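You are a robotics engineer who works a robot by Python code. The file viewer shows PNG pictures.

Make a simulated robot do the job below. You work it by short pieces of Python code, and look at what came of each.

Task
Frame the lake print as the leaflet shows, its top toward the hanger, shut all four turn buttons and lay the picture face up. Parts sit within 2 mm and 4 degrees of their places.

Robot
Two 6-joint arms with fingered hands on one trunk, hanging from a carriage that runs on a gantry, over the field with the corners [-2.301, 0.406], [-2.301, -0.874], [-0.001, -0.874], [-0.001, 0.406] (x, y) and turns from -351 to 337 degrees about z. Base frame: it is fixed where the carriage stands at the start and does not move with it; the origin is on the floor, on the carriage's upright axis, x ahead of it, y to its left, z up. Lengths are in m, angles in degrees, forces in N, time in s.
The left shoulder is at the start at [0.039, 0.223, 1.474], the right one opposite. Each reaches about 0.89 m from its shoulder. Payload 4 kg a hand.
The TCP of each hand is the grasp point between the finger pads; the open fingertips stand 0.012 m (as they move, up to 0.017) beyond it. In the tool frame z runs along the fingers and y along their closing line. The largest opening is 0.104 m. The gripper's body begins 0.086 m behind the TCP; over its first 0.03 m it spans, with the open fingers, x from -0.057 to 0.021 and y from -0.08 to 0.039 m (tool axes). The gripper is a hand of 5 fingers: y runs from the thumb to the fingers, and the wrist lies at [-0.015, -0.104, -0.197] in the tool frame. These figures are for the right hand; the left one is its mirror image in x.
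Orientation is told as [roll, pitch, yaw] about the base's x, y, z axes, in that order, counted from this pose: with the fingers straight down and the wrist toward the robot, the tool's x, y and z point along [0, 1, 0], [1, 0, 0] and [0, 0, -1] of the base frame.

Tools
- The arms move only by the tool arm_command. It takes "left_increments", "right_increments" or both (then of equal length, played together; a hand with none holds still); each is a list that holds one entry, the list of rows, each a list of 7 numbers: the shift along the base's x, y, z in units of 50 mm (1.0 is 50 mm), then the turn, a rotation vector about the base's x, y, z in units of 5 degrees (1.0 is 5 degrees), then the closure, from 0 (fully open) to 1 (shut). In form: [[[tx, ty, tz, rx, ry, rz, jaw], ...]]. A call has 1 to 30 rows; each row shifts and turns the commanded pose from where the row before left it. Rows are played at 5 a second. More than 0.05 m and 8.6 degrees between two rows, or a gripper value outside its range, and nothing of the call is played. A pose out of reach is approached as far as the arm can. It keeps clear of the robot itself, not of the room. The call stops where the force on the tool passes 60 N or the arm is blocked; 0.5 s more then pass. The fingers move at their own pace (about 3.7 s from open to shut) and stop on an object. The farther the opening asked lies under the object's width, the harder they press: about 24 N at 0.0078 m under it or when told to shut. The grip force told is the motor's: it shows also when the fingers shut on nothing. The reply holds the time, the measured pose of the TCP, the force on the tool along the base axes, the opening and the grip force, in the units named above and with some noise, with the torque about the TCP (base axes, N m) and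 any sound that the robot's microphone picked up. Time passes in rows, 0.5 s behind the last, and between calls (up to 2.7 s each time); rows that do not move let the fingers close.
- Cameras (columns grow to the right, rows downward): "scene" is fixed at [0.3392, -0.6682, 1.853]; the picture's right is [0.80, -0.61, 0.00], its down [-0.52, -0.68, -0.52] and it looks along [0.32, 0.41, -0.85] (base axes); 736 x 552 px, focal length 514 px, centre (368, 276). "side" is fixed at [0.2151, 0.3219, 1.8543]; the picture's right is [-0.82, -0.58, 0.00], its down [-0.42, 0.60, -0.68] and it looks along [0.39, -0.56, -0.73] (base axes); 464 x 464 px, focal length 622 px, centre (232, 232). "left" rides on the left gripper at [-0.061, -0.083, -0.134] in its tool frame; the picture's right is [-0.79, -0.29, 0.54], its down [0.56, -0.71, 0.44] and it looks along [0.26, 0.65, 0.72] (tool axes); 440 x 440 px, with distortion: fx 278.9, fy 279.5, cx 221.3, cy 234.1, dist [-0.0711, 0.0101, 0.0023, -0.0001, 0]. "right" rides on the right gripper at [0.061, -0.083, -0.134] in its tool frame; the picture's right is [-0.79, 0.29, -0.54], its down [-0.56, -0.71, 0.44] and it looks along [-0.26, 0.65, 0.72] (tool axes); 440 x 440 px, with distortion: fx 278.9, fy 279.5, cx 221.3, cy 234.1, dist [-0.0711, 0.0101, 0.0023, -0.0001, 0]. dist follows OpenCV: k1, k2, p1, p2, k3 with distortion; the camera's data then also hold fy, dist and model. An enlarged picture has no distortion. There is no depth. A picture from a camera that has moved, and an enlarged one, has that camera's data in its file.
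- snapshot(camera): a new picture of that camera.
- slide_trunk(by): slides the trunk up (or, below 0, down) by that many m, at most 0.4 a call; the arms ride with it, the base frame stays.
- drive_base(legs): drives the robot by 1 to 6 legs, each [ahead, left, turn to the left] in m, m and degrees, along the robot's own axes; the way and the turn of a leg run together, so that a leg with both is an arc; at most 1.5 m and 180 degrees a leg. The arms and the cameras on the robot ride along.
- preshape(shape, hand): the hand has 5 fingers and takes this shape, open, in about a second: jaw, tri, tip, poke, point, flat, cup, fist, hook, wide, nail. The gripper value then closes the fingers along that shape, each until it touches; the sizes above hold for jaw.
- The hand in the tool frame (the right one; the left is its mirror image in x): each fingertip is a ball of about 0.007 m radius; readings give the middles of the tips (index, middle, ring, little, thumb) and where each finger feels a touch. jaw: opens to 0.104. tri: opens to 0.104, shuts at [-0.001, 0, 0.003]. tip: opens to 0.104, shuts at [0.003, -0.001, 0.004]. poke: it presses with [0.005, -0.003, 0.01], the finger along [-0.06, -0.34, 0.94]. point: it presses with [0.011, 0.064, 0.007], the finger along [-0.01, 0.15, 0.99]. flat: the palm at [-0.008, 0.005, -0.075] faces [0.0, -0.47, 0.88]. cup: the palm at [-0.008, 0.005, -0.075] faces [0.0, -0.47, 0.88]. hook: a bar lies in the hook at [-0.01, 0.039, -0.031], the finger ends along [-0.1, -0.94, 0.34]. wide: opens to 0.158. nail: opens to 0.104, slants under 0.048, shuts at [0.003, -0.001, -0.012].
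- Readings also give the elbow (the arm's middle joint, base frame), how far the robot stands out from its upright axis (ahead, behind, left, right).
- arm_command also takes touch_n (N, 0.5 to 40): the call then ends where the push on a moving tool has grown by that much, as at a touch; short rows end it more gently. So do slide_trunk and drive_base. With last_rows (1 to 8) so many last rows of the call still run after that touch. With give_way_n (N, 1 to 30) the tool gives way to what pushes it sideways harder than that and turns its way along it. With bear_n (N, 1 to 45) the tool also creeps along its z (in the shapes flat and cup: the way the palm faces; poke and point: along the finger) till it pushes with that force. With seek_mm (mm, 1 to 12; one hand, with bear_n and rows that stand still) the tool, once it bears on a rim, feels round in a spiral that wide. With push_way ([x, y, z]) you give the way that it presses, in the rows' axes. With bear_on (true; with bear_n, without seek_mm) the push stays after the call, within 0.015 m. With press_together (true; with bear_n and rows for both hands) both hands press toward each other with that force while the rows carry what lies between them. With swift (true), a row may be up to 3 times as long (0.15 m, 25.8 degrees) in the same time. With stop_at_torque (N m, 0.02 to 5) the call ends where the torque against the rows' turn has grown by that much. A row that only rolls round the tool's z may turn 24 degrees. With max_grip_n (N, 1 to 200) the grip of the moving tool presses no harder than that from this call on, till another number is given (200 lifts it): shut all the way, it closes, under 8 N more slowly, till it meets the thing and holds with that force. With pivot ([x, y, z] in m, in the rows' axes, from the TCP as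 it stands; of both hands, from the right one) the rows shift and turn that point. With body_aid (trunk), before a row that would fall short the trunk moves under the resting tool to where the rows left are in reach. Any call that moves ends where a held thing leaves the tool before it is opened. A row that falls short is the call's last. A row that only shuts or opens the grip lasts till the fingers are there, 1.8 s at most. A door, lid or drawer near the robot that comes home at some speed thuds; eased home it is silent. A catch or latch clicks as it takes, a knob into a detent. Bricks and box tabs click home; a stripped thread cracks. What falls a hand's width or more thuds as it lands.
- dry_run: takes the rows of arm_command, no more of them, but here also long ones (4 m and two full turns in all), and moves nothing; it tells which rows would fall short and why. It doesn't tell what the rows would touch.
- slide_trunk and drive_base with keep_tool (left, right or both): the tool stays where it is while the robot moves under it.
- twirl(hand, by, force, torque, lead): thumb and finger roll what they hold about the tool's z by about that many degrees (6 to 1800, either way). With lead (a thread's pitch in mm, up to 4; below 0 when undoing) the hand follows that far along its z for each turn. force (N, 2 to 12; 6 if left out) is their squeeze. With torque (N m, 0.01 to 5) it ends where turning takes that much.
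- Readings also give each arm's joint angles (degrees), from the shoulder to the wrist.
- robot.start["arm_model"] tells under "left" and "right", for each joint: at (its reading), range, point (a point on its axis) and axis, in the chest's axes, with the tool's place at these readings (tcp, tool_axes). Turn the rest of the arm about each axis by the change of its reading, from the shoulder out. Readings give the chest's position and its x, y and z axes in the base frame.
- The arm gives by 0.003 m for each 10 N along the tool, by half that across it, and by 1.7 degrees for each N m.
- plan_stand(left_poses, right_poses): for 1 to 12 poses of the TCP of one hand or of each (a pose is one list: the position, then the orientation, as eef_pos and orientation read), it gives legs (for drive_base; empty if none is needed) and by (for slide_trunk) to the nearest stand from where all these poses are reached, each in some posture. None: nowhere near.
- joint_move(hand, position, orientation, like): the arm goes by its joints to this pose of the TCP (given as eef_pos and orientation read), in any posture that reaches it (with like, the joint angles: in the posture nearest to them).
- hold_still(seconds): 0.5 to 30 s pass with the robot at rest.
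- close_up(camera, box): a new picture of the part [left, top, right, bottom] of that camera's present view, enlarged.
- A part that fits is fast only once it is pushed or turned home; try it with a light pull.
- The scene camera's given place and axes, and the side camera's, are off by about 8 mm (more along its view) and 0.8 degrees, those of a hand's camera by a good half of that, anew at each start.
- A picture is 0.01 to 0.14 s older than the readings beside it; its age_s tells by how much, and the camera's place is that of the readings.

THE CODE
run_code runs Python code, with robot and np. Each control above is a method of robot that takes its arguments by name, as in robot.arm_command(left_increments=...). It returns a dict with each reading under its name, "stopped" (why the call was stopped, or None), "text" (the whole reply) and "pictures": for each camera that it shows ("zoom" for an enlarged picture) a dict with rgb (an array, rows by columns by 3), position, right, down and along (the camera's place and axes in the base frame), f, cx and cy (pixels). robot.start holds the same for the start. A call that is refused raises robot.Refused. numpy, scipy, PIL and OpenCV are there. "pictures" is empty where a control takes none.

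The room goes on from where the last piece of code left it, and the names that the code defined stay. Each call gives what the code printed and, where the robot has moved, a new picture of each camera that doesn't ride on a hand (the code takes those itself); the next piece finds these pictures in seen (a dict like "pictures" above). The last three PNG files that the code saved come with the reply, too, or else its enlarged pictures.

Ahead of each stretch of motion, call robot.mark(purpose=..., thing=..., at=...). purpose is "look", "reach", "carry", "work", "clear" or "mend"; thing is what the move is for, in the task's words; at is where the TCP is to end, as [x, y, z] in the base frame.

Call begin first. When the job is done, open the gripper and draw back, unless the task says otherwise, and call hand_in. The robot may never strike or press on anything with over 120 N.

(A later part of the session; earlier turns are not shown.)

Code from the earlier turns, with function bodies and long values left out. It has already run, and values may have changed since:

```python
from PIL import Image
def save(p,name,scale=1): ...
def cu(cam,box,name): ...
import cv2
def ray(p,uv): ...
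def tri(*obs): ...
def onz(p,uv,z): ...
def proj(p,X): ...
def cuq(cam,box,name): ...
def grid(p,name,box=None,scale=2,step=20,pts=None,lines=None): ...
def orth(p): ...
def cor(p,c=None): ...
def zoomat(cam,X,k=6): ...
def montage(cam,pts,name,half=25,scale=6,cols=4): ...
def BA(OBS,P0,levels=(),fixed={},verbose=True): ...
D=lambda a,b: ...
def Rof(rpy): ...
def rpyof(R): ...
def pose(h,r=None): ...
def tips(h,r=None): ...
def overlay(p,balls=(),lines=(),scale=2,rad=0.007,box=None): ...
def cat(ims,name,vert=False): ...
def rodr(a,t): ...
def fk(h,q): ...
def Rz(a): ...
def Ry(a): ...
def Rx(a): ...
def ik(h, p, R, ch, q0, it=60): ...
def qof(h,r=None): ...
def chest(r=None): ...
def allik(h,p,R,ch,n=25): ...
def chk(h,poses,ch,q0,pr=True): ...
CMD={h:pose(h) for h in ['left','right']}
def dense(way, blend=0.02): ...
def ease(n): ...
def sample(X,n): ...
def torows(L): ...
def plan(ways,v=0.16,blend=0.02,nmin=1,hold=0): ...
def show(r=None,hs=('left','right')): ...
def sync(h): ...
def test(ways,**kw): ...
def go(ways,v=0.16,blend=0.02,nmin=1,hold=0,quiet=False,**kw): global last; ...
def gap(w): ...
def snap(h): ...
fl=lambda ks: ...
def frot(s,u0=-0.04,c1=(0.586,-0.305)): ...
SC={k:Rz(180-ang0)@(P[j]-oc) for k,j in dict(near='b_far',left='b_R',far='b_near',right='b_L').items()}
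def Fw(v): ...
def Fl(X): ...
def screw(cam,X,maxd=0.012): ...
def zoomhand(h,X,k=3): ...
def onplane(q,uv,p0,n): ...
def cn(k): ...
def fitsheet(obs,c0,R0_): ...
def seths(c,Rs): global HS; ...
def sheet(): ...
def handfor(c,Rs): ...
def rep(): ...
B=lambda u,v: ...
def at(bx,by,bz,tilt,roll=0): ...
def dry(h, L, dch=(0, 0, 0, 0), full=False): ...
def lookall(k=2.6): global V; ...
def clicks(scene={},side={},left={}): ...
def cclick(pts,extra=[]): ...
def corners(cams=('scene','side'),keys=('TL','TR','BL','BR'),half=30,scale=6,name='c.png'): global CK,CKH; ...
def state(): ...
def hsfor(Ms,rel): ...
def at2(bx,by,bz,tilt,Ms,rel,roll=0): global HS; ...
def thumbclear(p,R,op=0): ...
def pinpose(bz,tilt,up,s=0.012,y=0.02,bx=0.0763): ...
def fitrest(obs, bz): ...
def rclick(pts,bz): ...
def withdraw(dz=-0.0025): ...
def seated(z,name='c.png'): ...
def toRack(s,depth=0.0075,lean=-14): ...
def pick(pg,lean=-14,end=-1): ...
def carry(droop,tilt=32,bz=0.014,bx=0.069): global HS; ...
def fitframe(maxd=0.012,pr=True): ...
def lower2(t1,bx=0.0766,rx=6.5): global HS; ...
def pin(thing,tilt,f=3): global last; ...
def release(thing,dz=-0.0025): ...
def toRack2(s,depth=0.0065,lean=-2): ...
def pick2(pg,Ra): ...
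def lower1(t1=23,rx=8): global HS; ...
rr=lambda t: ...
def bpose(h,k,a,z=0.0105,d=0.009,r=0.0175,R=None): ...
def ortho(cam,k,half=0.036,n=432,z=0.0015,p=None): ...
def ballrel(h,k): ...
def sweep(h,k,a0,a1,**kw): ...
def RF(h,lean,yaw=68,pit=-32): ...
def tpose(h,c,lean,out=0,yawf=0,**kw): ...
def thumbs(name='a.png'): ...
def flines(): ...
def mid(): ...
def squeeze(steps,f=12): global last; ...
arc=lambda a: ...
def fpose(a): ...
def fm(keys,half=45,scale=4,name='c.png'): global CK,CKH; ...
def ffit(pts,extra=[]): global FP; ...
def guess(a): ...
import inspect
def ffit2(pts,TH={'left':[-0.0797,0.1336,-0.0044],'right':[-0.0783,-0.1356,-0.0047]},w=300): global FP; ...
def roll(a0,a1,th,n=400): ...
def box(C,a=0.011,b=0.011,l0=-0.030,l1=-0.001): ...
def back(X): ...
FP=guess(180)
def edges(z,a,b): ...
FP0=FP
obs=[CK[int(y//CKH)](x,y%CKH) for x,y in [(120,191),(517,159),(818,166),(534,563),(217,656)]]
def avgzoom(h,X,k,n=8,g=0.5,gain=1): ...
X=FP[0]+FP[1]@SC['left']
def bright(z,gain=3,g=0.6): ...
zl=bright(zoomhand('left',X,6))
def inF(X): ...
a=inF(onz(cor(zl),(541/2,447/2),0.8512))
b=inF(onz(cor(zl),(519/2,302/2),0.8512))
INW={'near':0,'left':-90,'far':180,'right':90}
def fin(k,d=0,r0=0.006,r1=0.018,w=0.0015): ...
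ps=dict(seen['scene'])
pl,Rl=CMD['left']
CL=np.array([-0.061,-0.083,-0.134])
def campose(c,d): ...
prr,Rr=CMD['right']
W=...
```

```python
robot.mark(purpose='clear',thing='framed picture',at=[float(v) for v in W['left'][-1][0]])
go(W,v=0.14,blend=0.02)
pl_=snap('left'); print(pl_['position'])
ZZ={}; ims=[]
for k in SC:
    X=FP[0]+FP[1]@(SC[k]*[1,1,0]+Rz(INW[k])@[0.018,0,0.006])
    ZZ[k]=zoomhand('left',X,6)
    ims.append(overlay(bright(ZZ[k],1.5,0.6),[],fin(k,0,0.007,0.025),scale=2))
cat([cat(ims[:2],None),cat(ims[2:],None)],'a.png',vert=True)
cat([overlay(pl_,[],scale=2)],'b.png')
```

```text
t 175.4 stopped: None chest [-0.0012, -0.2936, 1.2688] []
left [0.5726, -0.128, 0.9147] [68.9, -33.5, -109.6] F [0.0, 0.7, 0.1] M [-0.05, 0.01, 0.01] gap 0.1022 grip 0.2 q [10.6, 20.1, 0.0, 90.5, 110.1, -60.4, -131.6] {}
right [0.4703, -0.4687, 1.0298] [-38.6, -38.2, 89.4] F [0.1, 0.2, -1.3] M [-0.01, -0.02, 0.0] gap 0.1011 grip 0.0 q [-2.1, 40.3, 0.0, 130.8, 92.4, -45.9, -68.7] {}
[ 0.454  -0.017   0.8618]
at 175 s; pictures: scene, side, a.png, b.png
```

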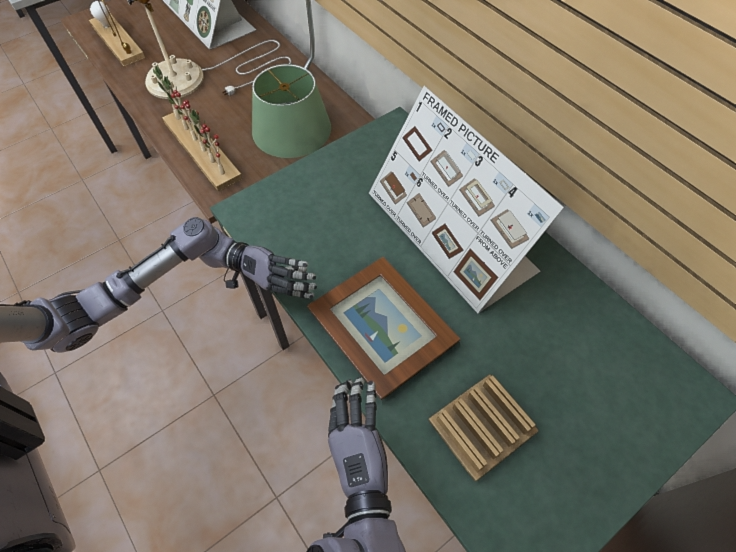

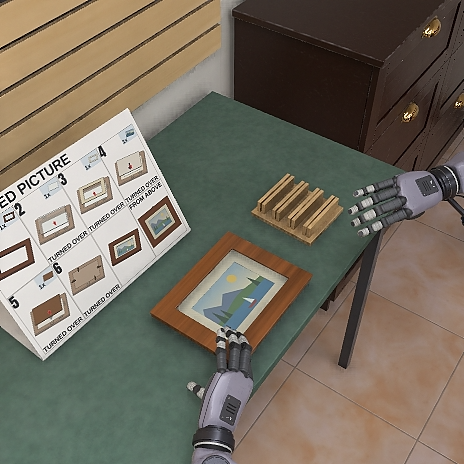

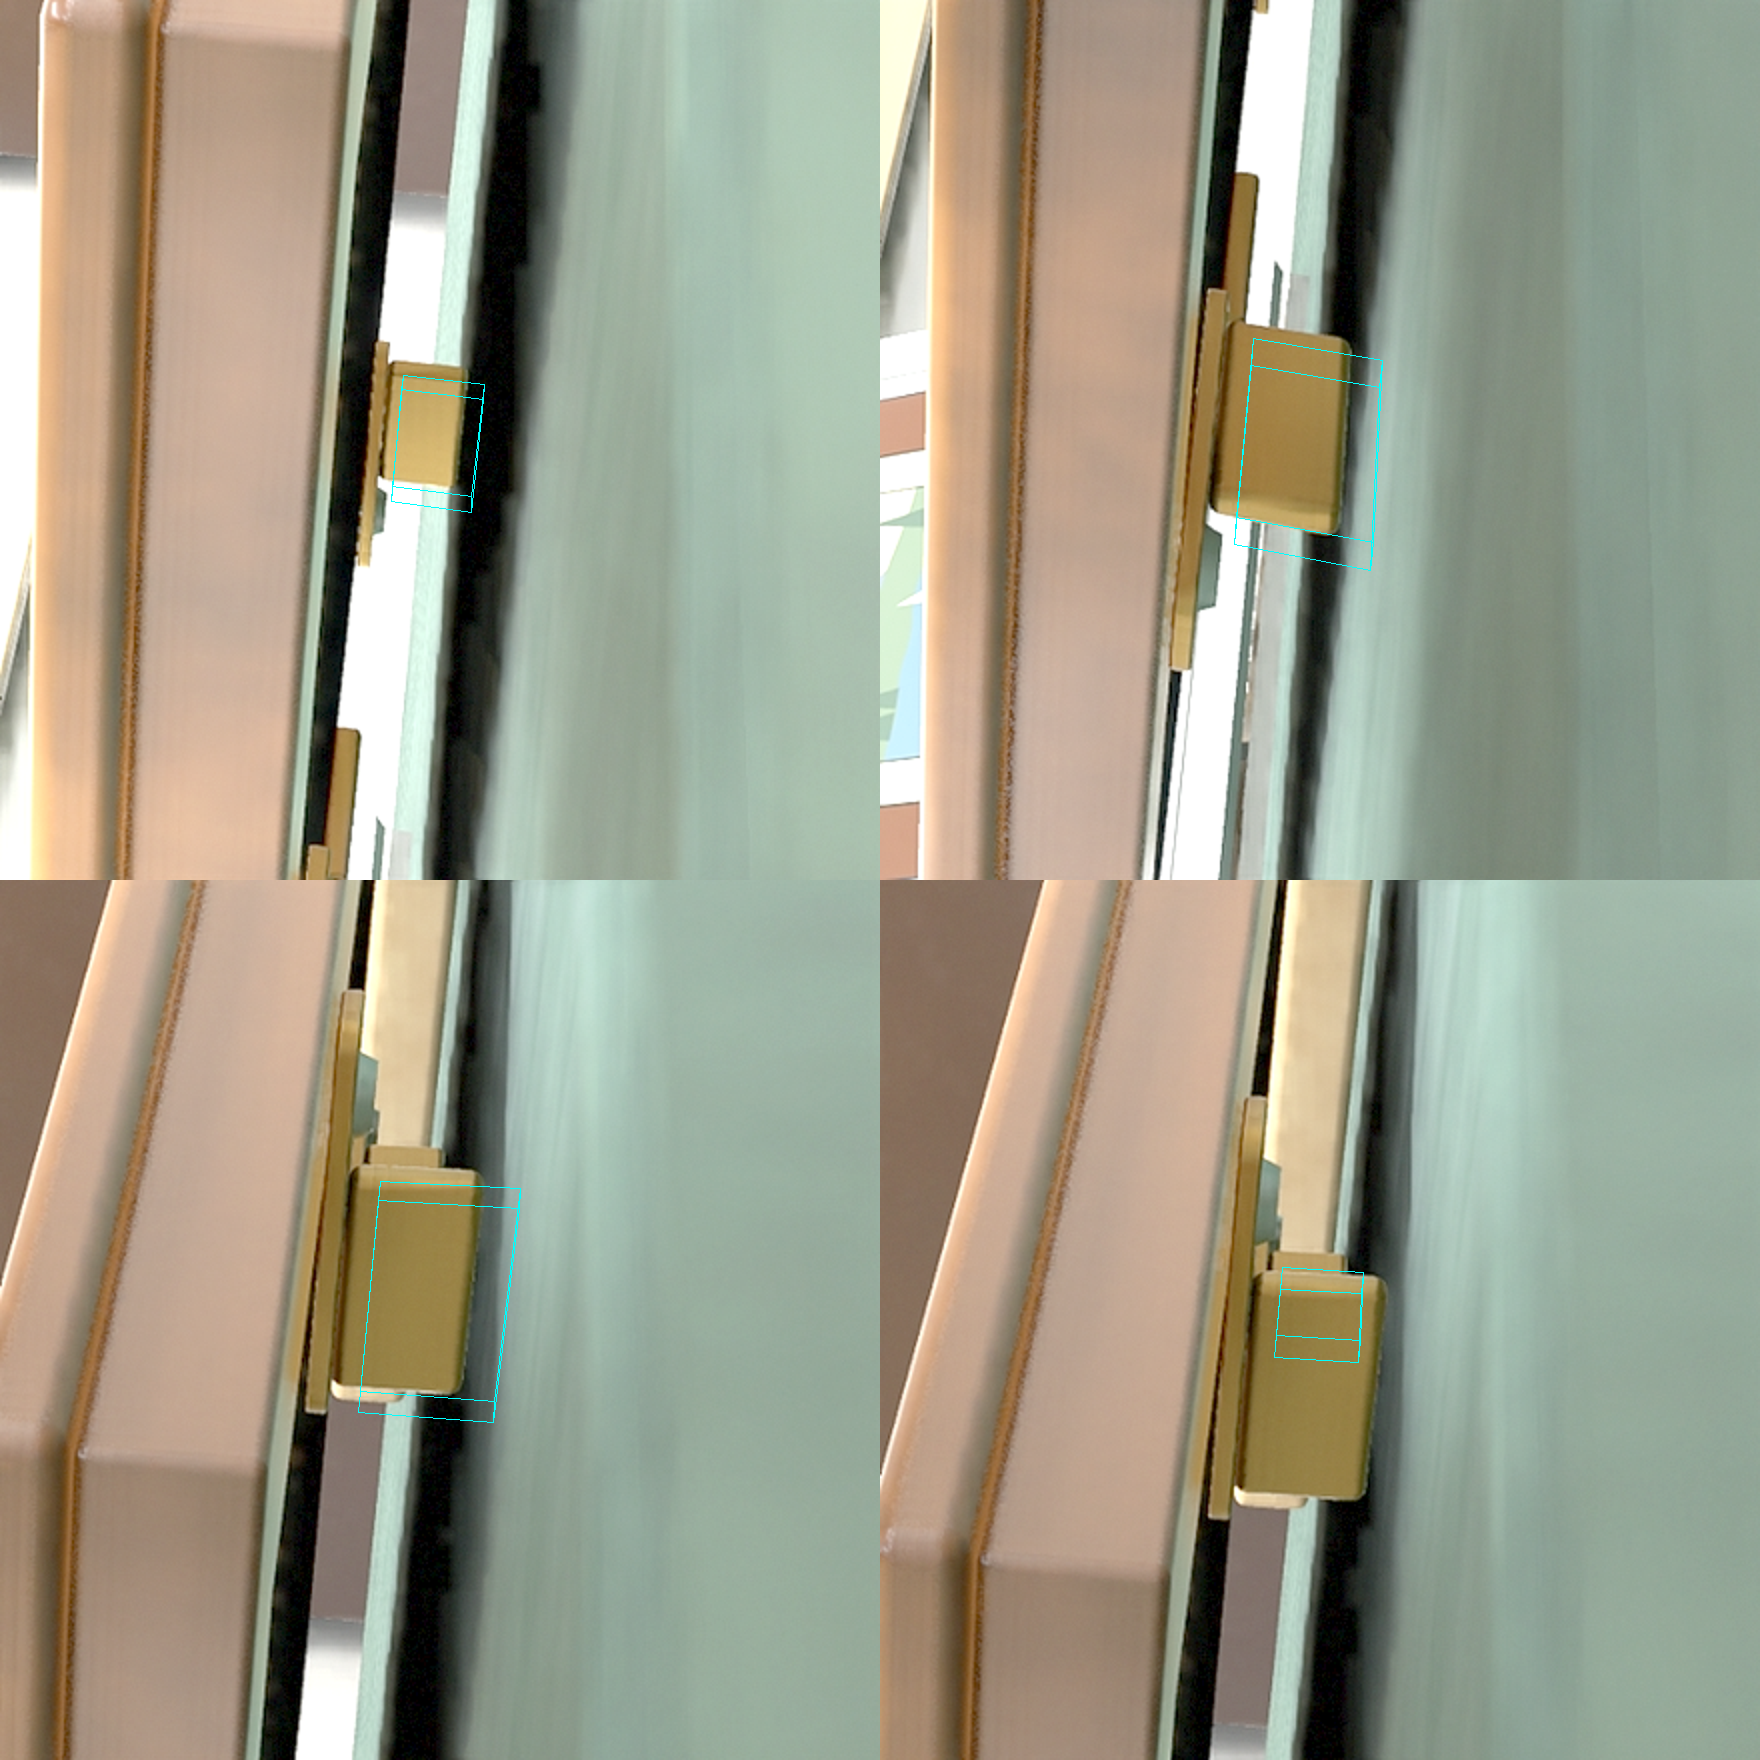

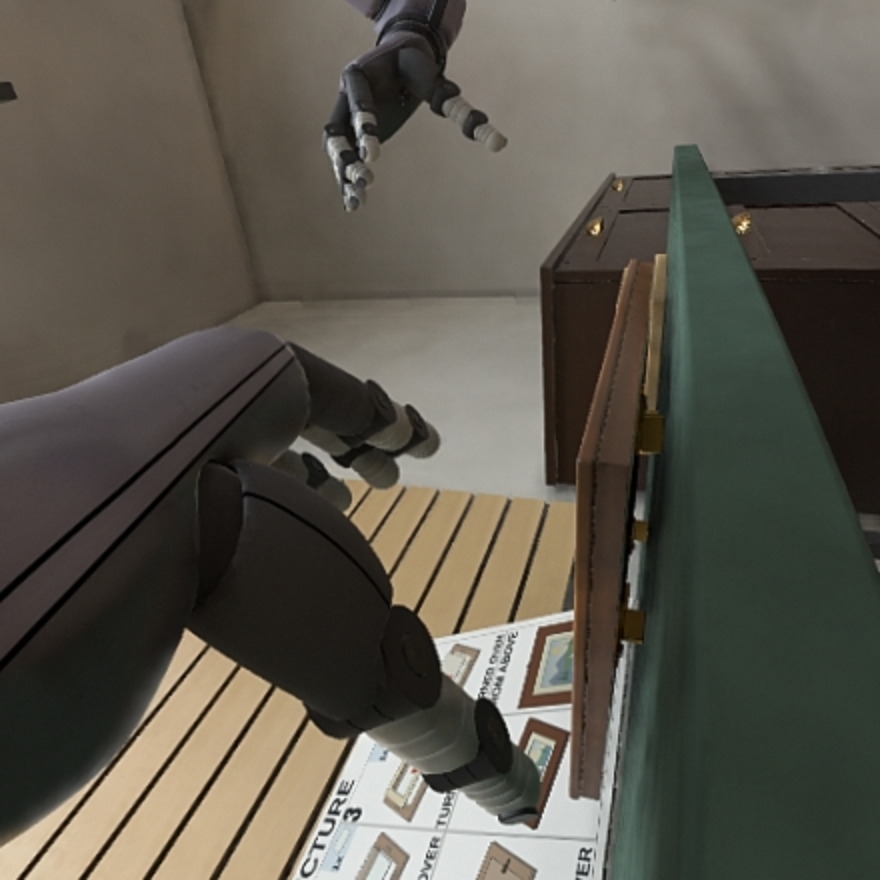

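```python
def az(z,uv): o,d=ray(cor(z),np.array(uv)/2); return np.arctan2(d[1],d[0])
o=cor(ZZ['near'])['position']
for k,tail,tip,s0,s1 in [('near',(365,566),(382,343),(375,535),(379,485)),('left',(1180-880,671),(1217-880,289),(1198-880,611),(1208-880,523)),('far',(352,990-880),(316,1413-880),(360,1052-880),(355,1138-880))]:
    S=FP[0]+FP[1]@SC[k]; d=np.linalg.norm((S-o)[:2]); a0=(az(ZZ[k],s0)+az(ZZ[k],s1))/2; a=np.arctan2(*(S-o)[[1,0]])
    def ext(dd,L=0.029,w=0.0045):
        Pq=[FP[0]+FP[1]@(SC[k]+Rz(INW[k]+dd)@[L-w+w*np.cos(t),w*np.sin(t),0]) for t in np.linspace(-1.6,1.6,30)]
        return 1000*d*max(abs(np.arctan2(*(q-o)[[1,0]])-a) for q in Pq)
    print(k,'tip off',round(1000*d*abs(az(ZZ[k],tip)-a0),1),'tail',round(1000*d*abs(az(ZZ[k],tail)-a0),1),'model -10,0,+10',[round(ext(x),1) for x in (-10,0,10)])
ims=[]
for cam,k in (('scene',3.2),('side',2.4)):
    p=zoomat(cam,FP[0],k); n=3
    U,Vv=np.meshgrid((np.arange(290*n)+.5)/n-145,(np.arange(240*n)+.5)/n-120)
    Xs=FP[0]+np.stack([Vv.ravel()/1000,-U.ravel()/1000,0*U.ravel()-0.0065],1)@FP[1].T
    uv=(proj(cor(p),Xs)-0.5).reshape(*U.shape,2).astype('float32')
    ims.append(Image.fromarray(cv2.remap(p['rgb'],uv[...,0],uv[...,1],cv2.INTER_CUBIC)))
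cat(ims,'a.png')
cat([Image.fromarray(robot.start['pictures']['scene']['rgb']),Image.fromarray(seen['scene']['rgb'])],'b.png')
```

```text
near tip off 21.3 tail 7.3 model -10,0,+10 [np.float64(26.4), np.float64(24.0), np.float64(21.0)]
left tip off 19.8 tail 7.5 model -10,0,+10 [np.float64(19.0), np.float64(22.0), np.float64(24.6)]
far tip off 23.0 tail 7.4 model -10,0,+10 [np.float64(27.2), np.float64(25.3), np.float64(22.9)]
Traceback (most recent call last):
  File "code100", line 11, in <module>
    p=zoomat(cam,FP[0],k); n=3
  File "code7", line 19, in zoomat
    u,v=proj(cor(S[cam]),X)[0]; w,h=round(W/k),round(H/k)
                 ~^^^^^
IndexError: only integers, slices (`:`), ellipsis (`...`), numpy.newaxis (`None`) and integer or boolean arrays are valid indices
at 175 s; pictures: none, as the robot has not moved
```

```python
S={c:{**robot.start['pictures'][c],'cam':c} for c in ('scene','side')}
ims=[]
for cam,k in (('scene',3.2),('side',2.4)):
    p=zoomat(cam,FP[0],k); n=3
    U,Vv=np.meshgrid((np.arange(290*n)+.5)/n-145,(np.arange(240*n)+.5)/n-120)
    Xs=FP[0]+np.stack([Vv.ravel()/1000,-U.ravel()/1000,0*U.ravel()-0.0065],1)@FP[1].T
    uv=(proj(cor(p),Xs)-0.5).reshape(*U.shape,2).astype('float32')
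    ims.append(Image.fromarray(cv2.remap(p['rgb'],uv[...,0],uv[...,1],cv2.INTER_CUBIC)))
cat(ims,'a.png')
cat([Image.fromarray(robot.start['pictures']['scene']['rgb']),Image.fromarray(robot.snapshot(camera='scene')['pictures']['scene']['rgb'])],'b.png')
z=robot.close_up(camera='scene',box=[330,80,650,320])['pictures']['zoom']; cat([Image.fromarray(z['rgb']).resize((1472,1104),Image.BICUBIC)],'c.png')
```

```text
at 175 s; pictures: a.png, b.png, c.png
```

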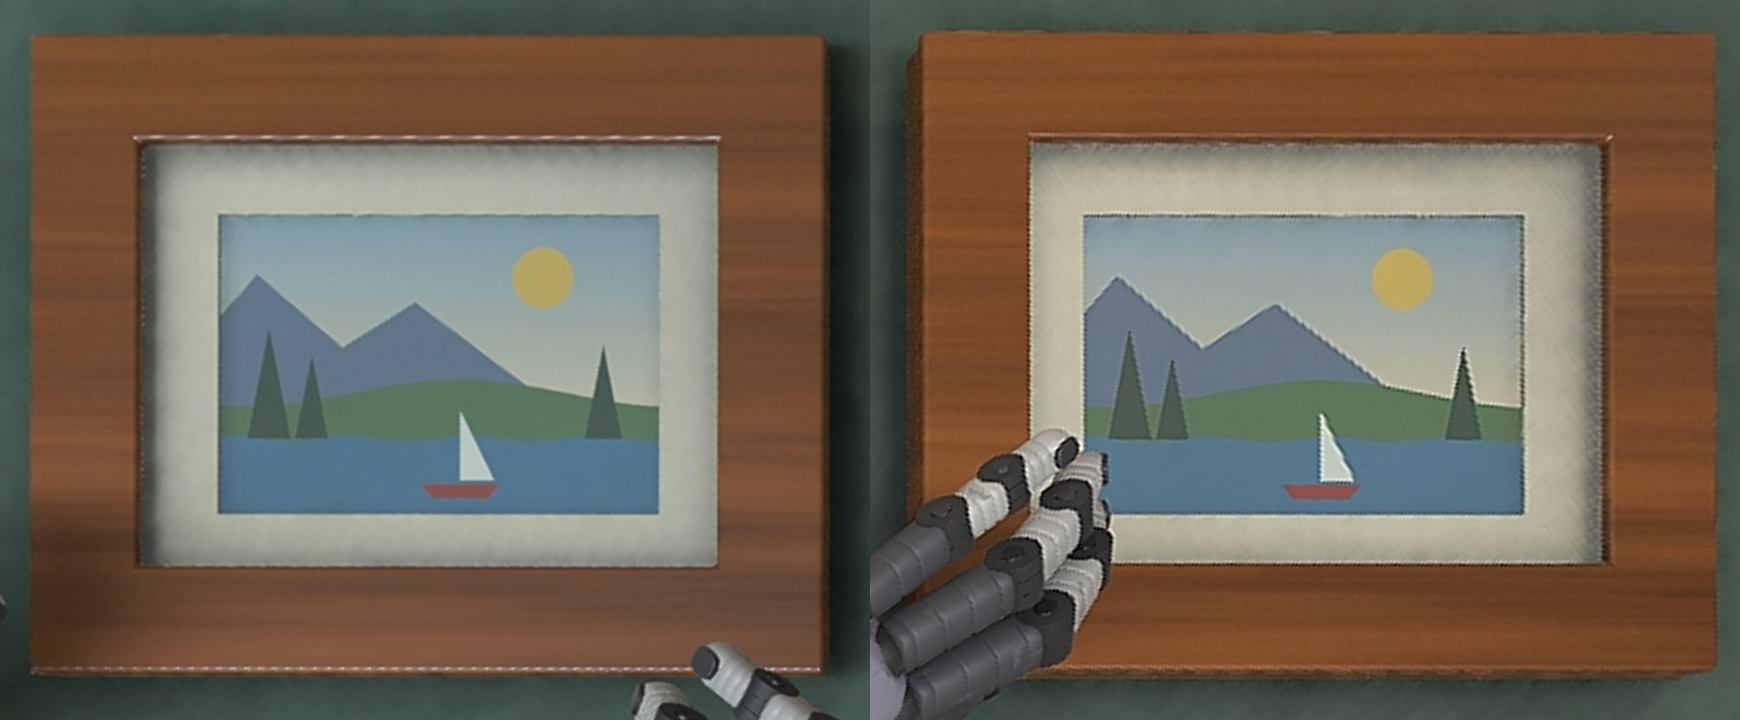

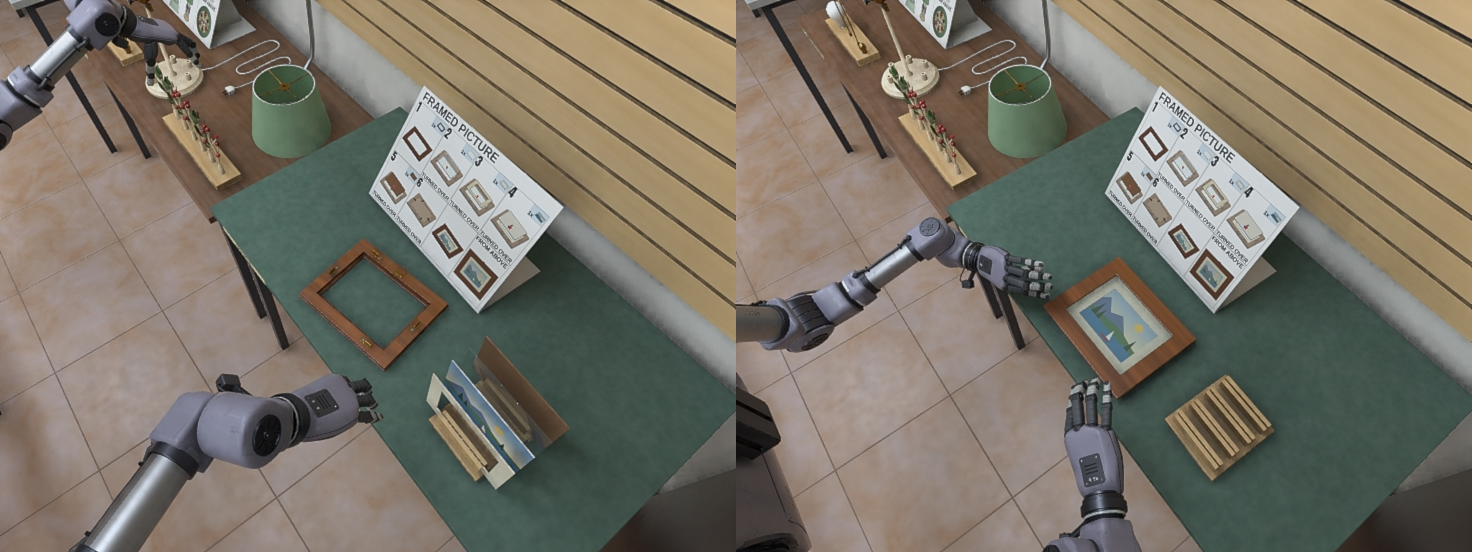

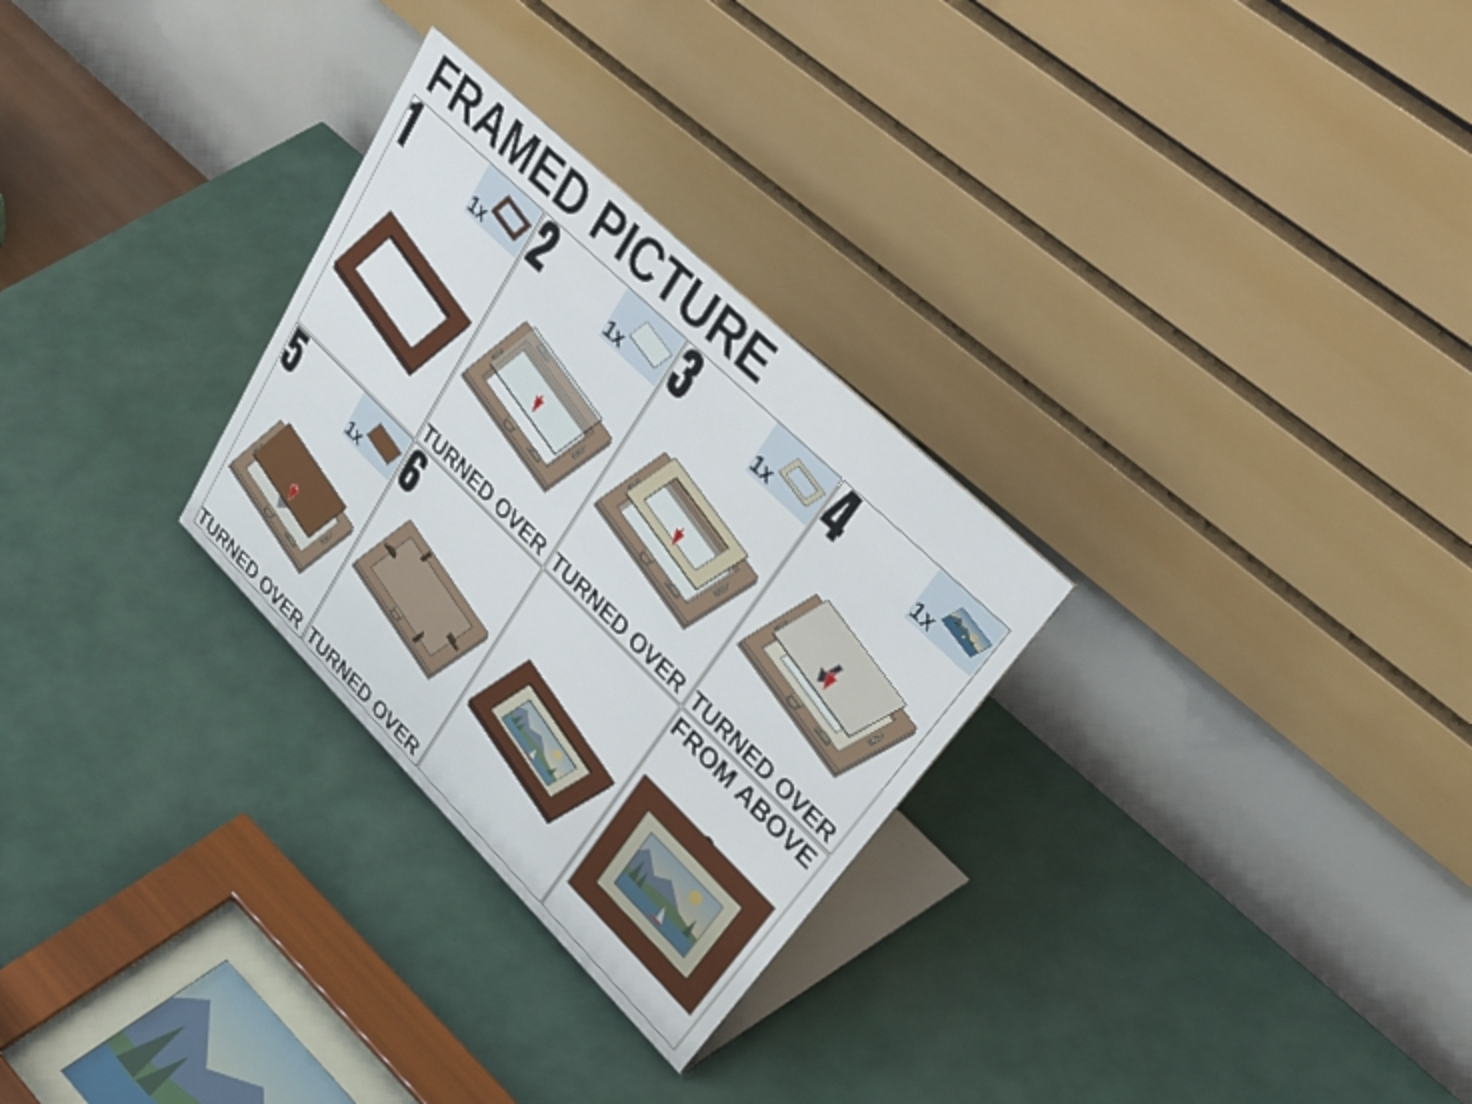

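```python
W={'left':[(np.array([0.47,-0.10,1.03]),Rl,0)]}
test(W,v=0.16)
t=dry('left',[W['left'][0][:2]])[0]
if 'every row' in t:
    robot.mark(purpose='clear',thing='framed picture',at=[0.47,-0.10,1.03])
    go(W,v=0.16)
fm(['fFL','fFR','fNL','fNR'])
```

```text
left 9 rows; err 0.0001 qmin [  -3.   21.   91.  102.  -60. -131.] qmax [ 10.  49. 128. 110. -42. -75.] step [2. 5. 6. 2. 3. 9.]
every row is in reach
left fingertips at the last pose, as now bent (base frame): [[0.462, -0.15, 1.058], [0.479, -0.144, 1.069], [0.493, -0.134, 1.081], [0.501, -0.113, 1.102], [0.472, -0.054, 0.992]]
t 177.6 stopped: None chest [-0.0011, -0.2934, 1.2688] []
left [0.4693, -0.0984, 1.0292] [38.2, -37.9, -91.3] F [-0.1, 0.3, -0.2] M [-0.01, 0.0, 0.03] gap 0.1022 grip 0.0 q [-1.9, 47.1, 0.0, 127.9, 102.7, -43.6, -74.7] {}
at 178 s; pictures: scene, side, c.png
```

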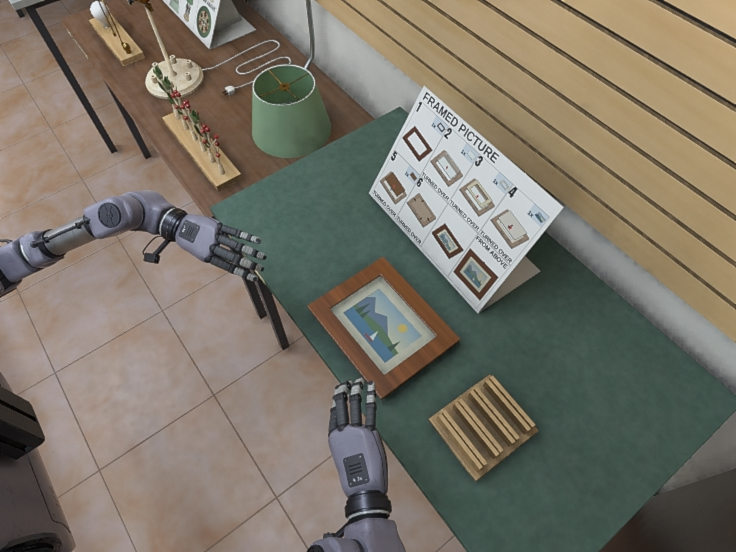

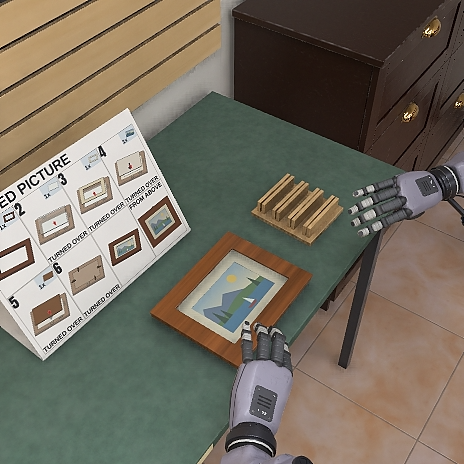

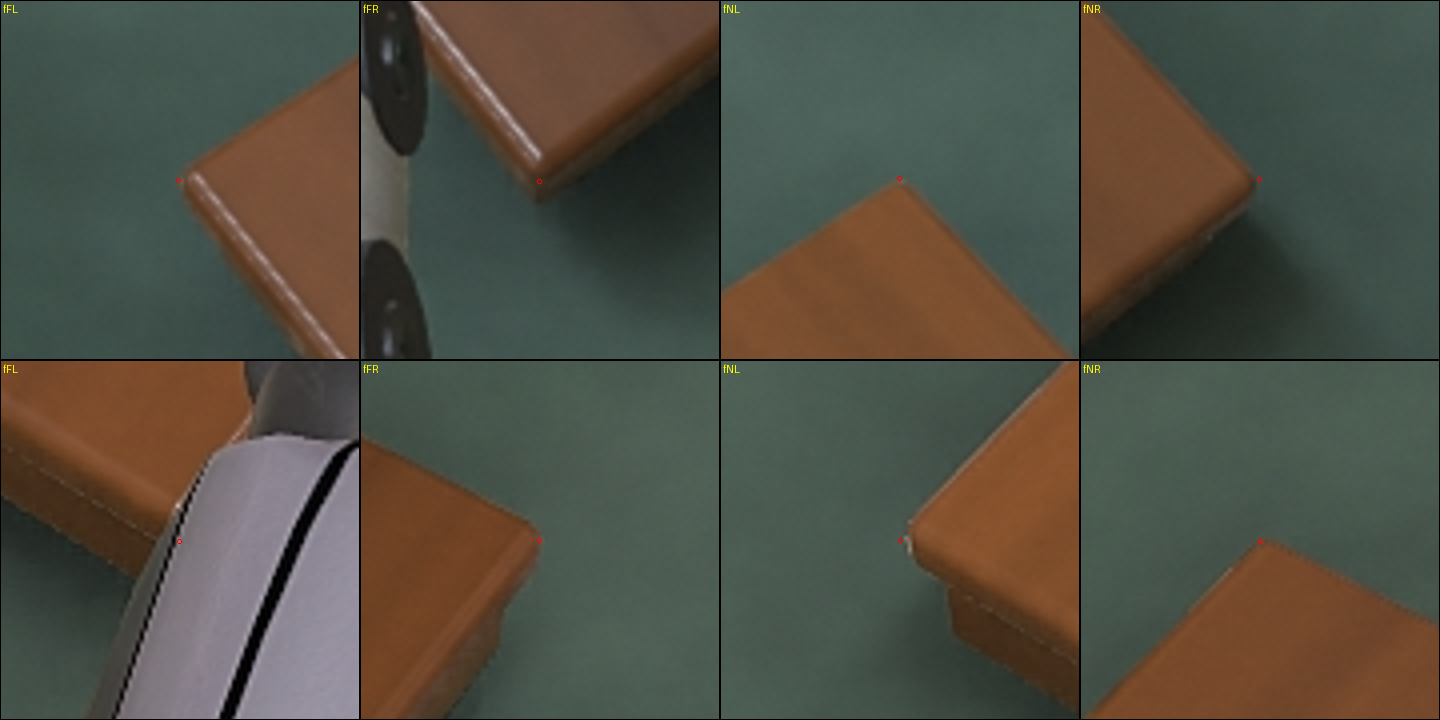

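Request:
hand_in()

```text
Handed in.
```

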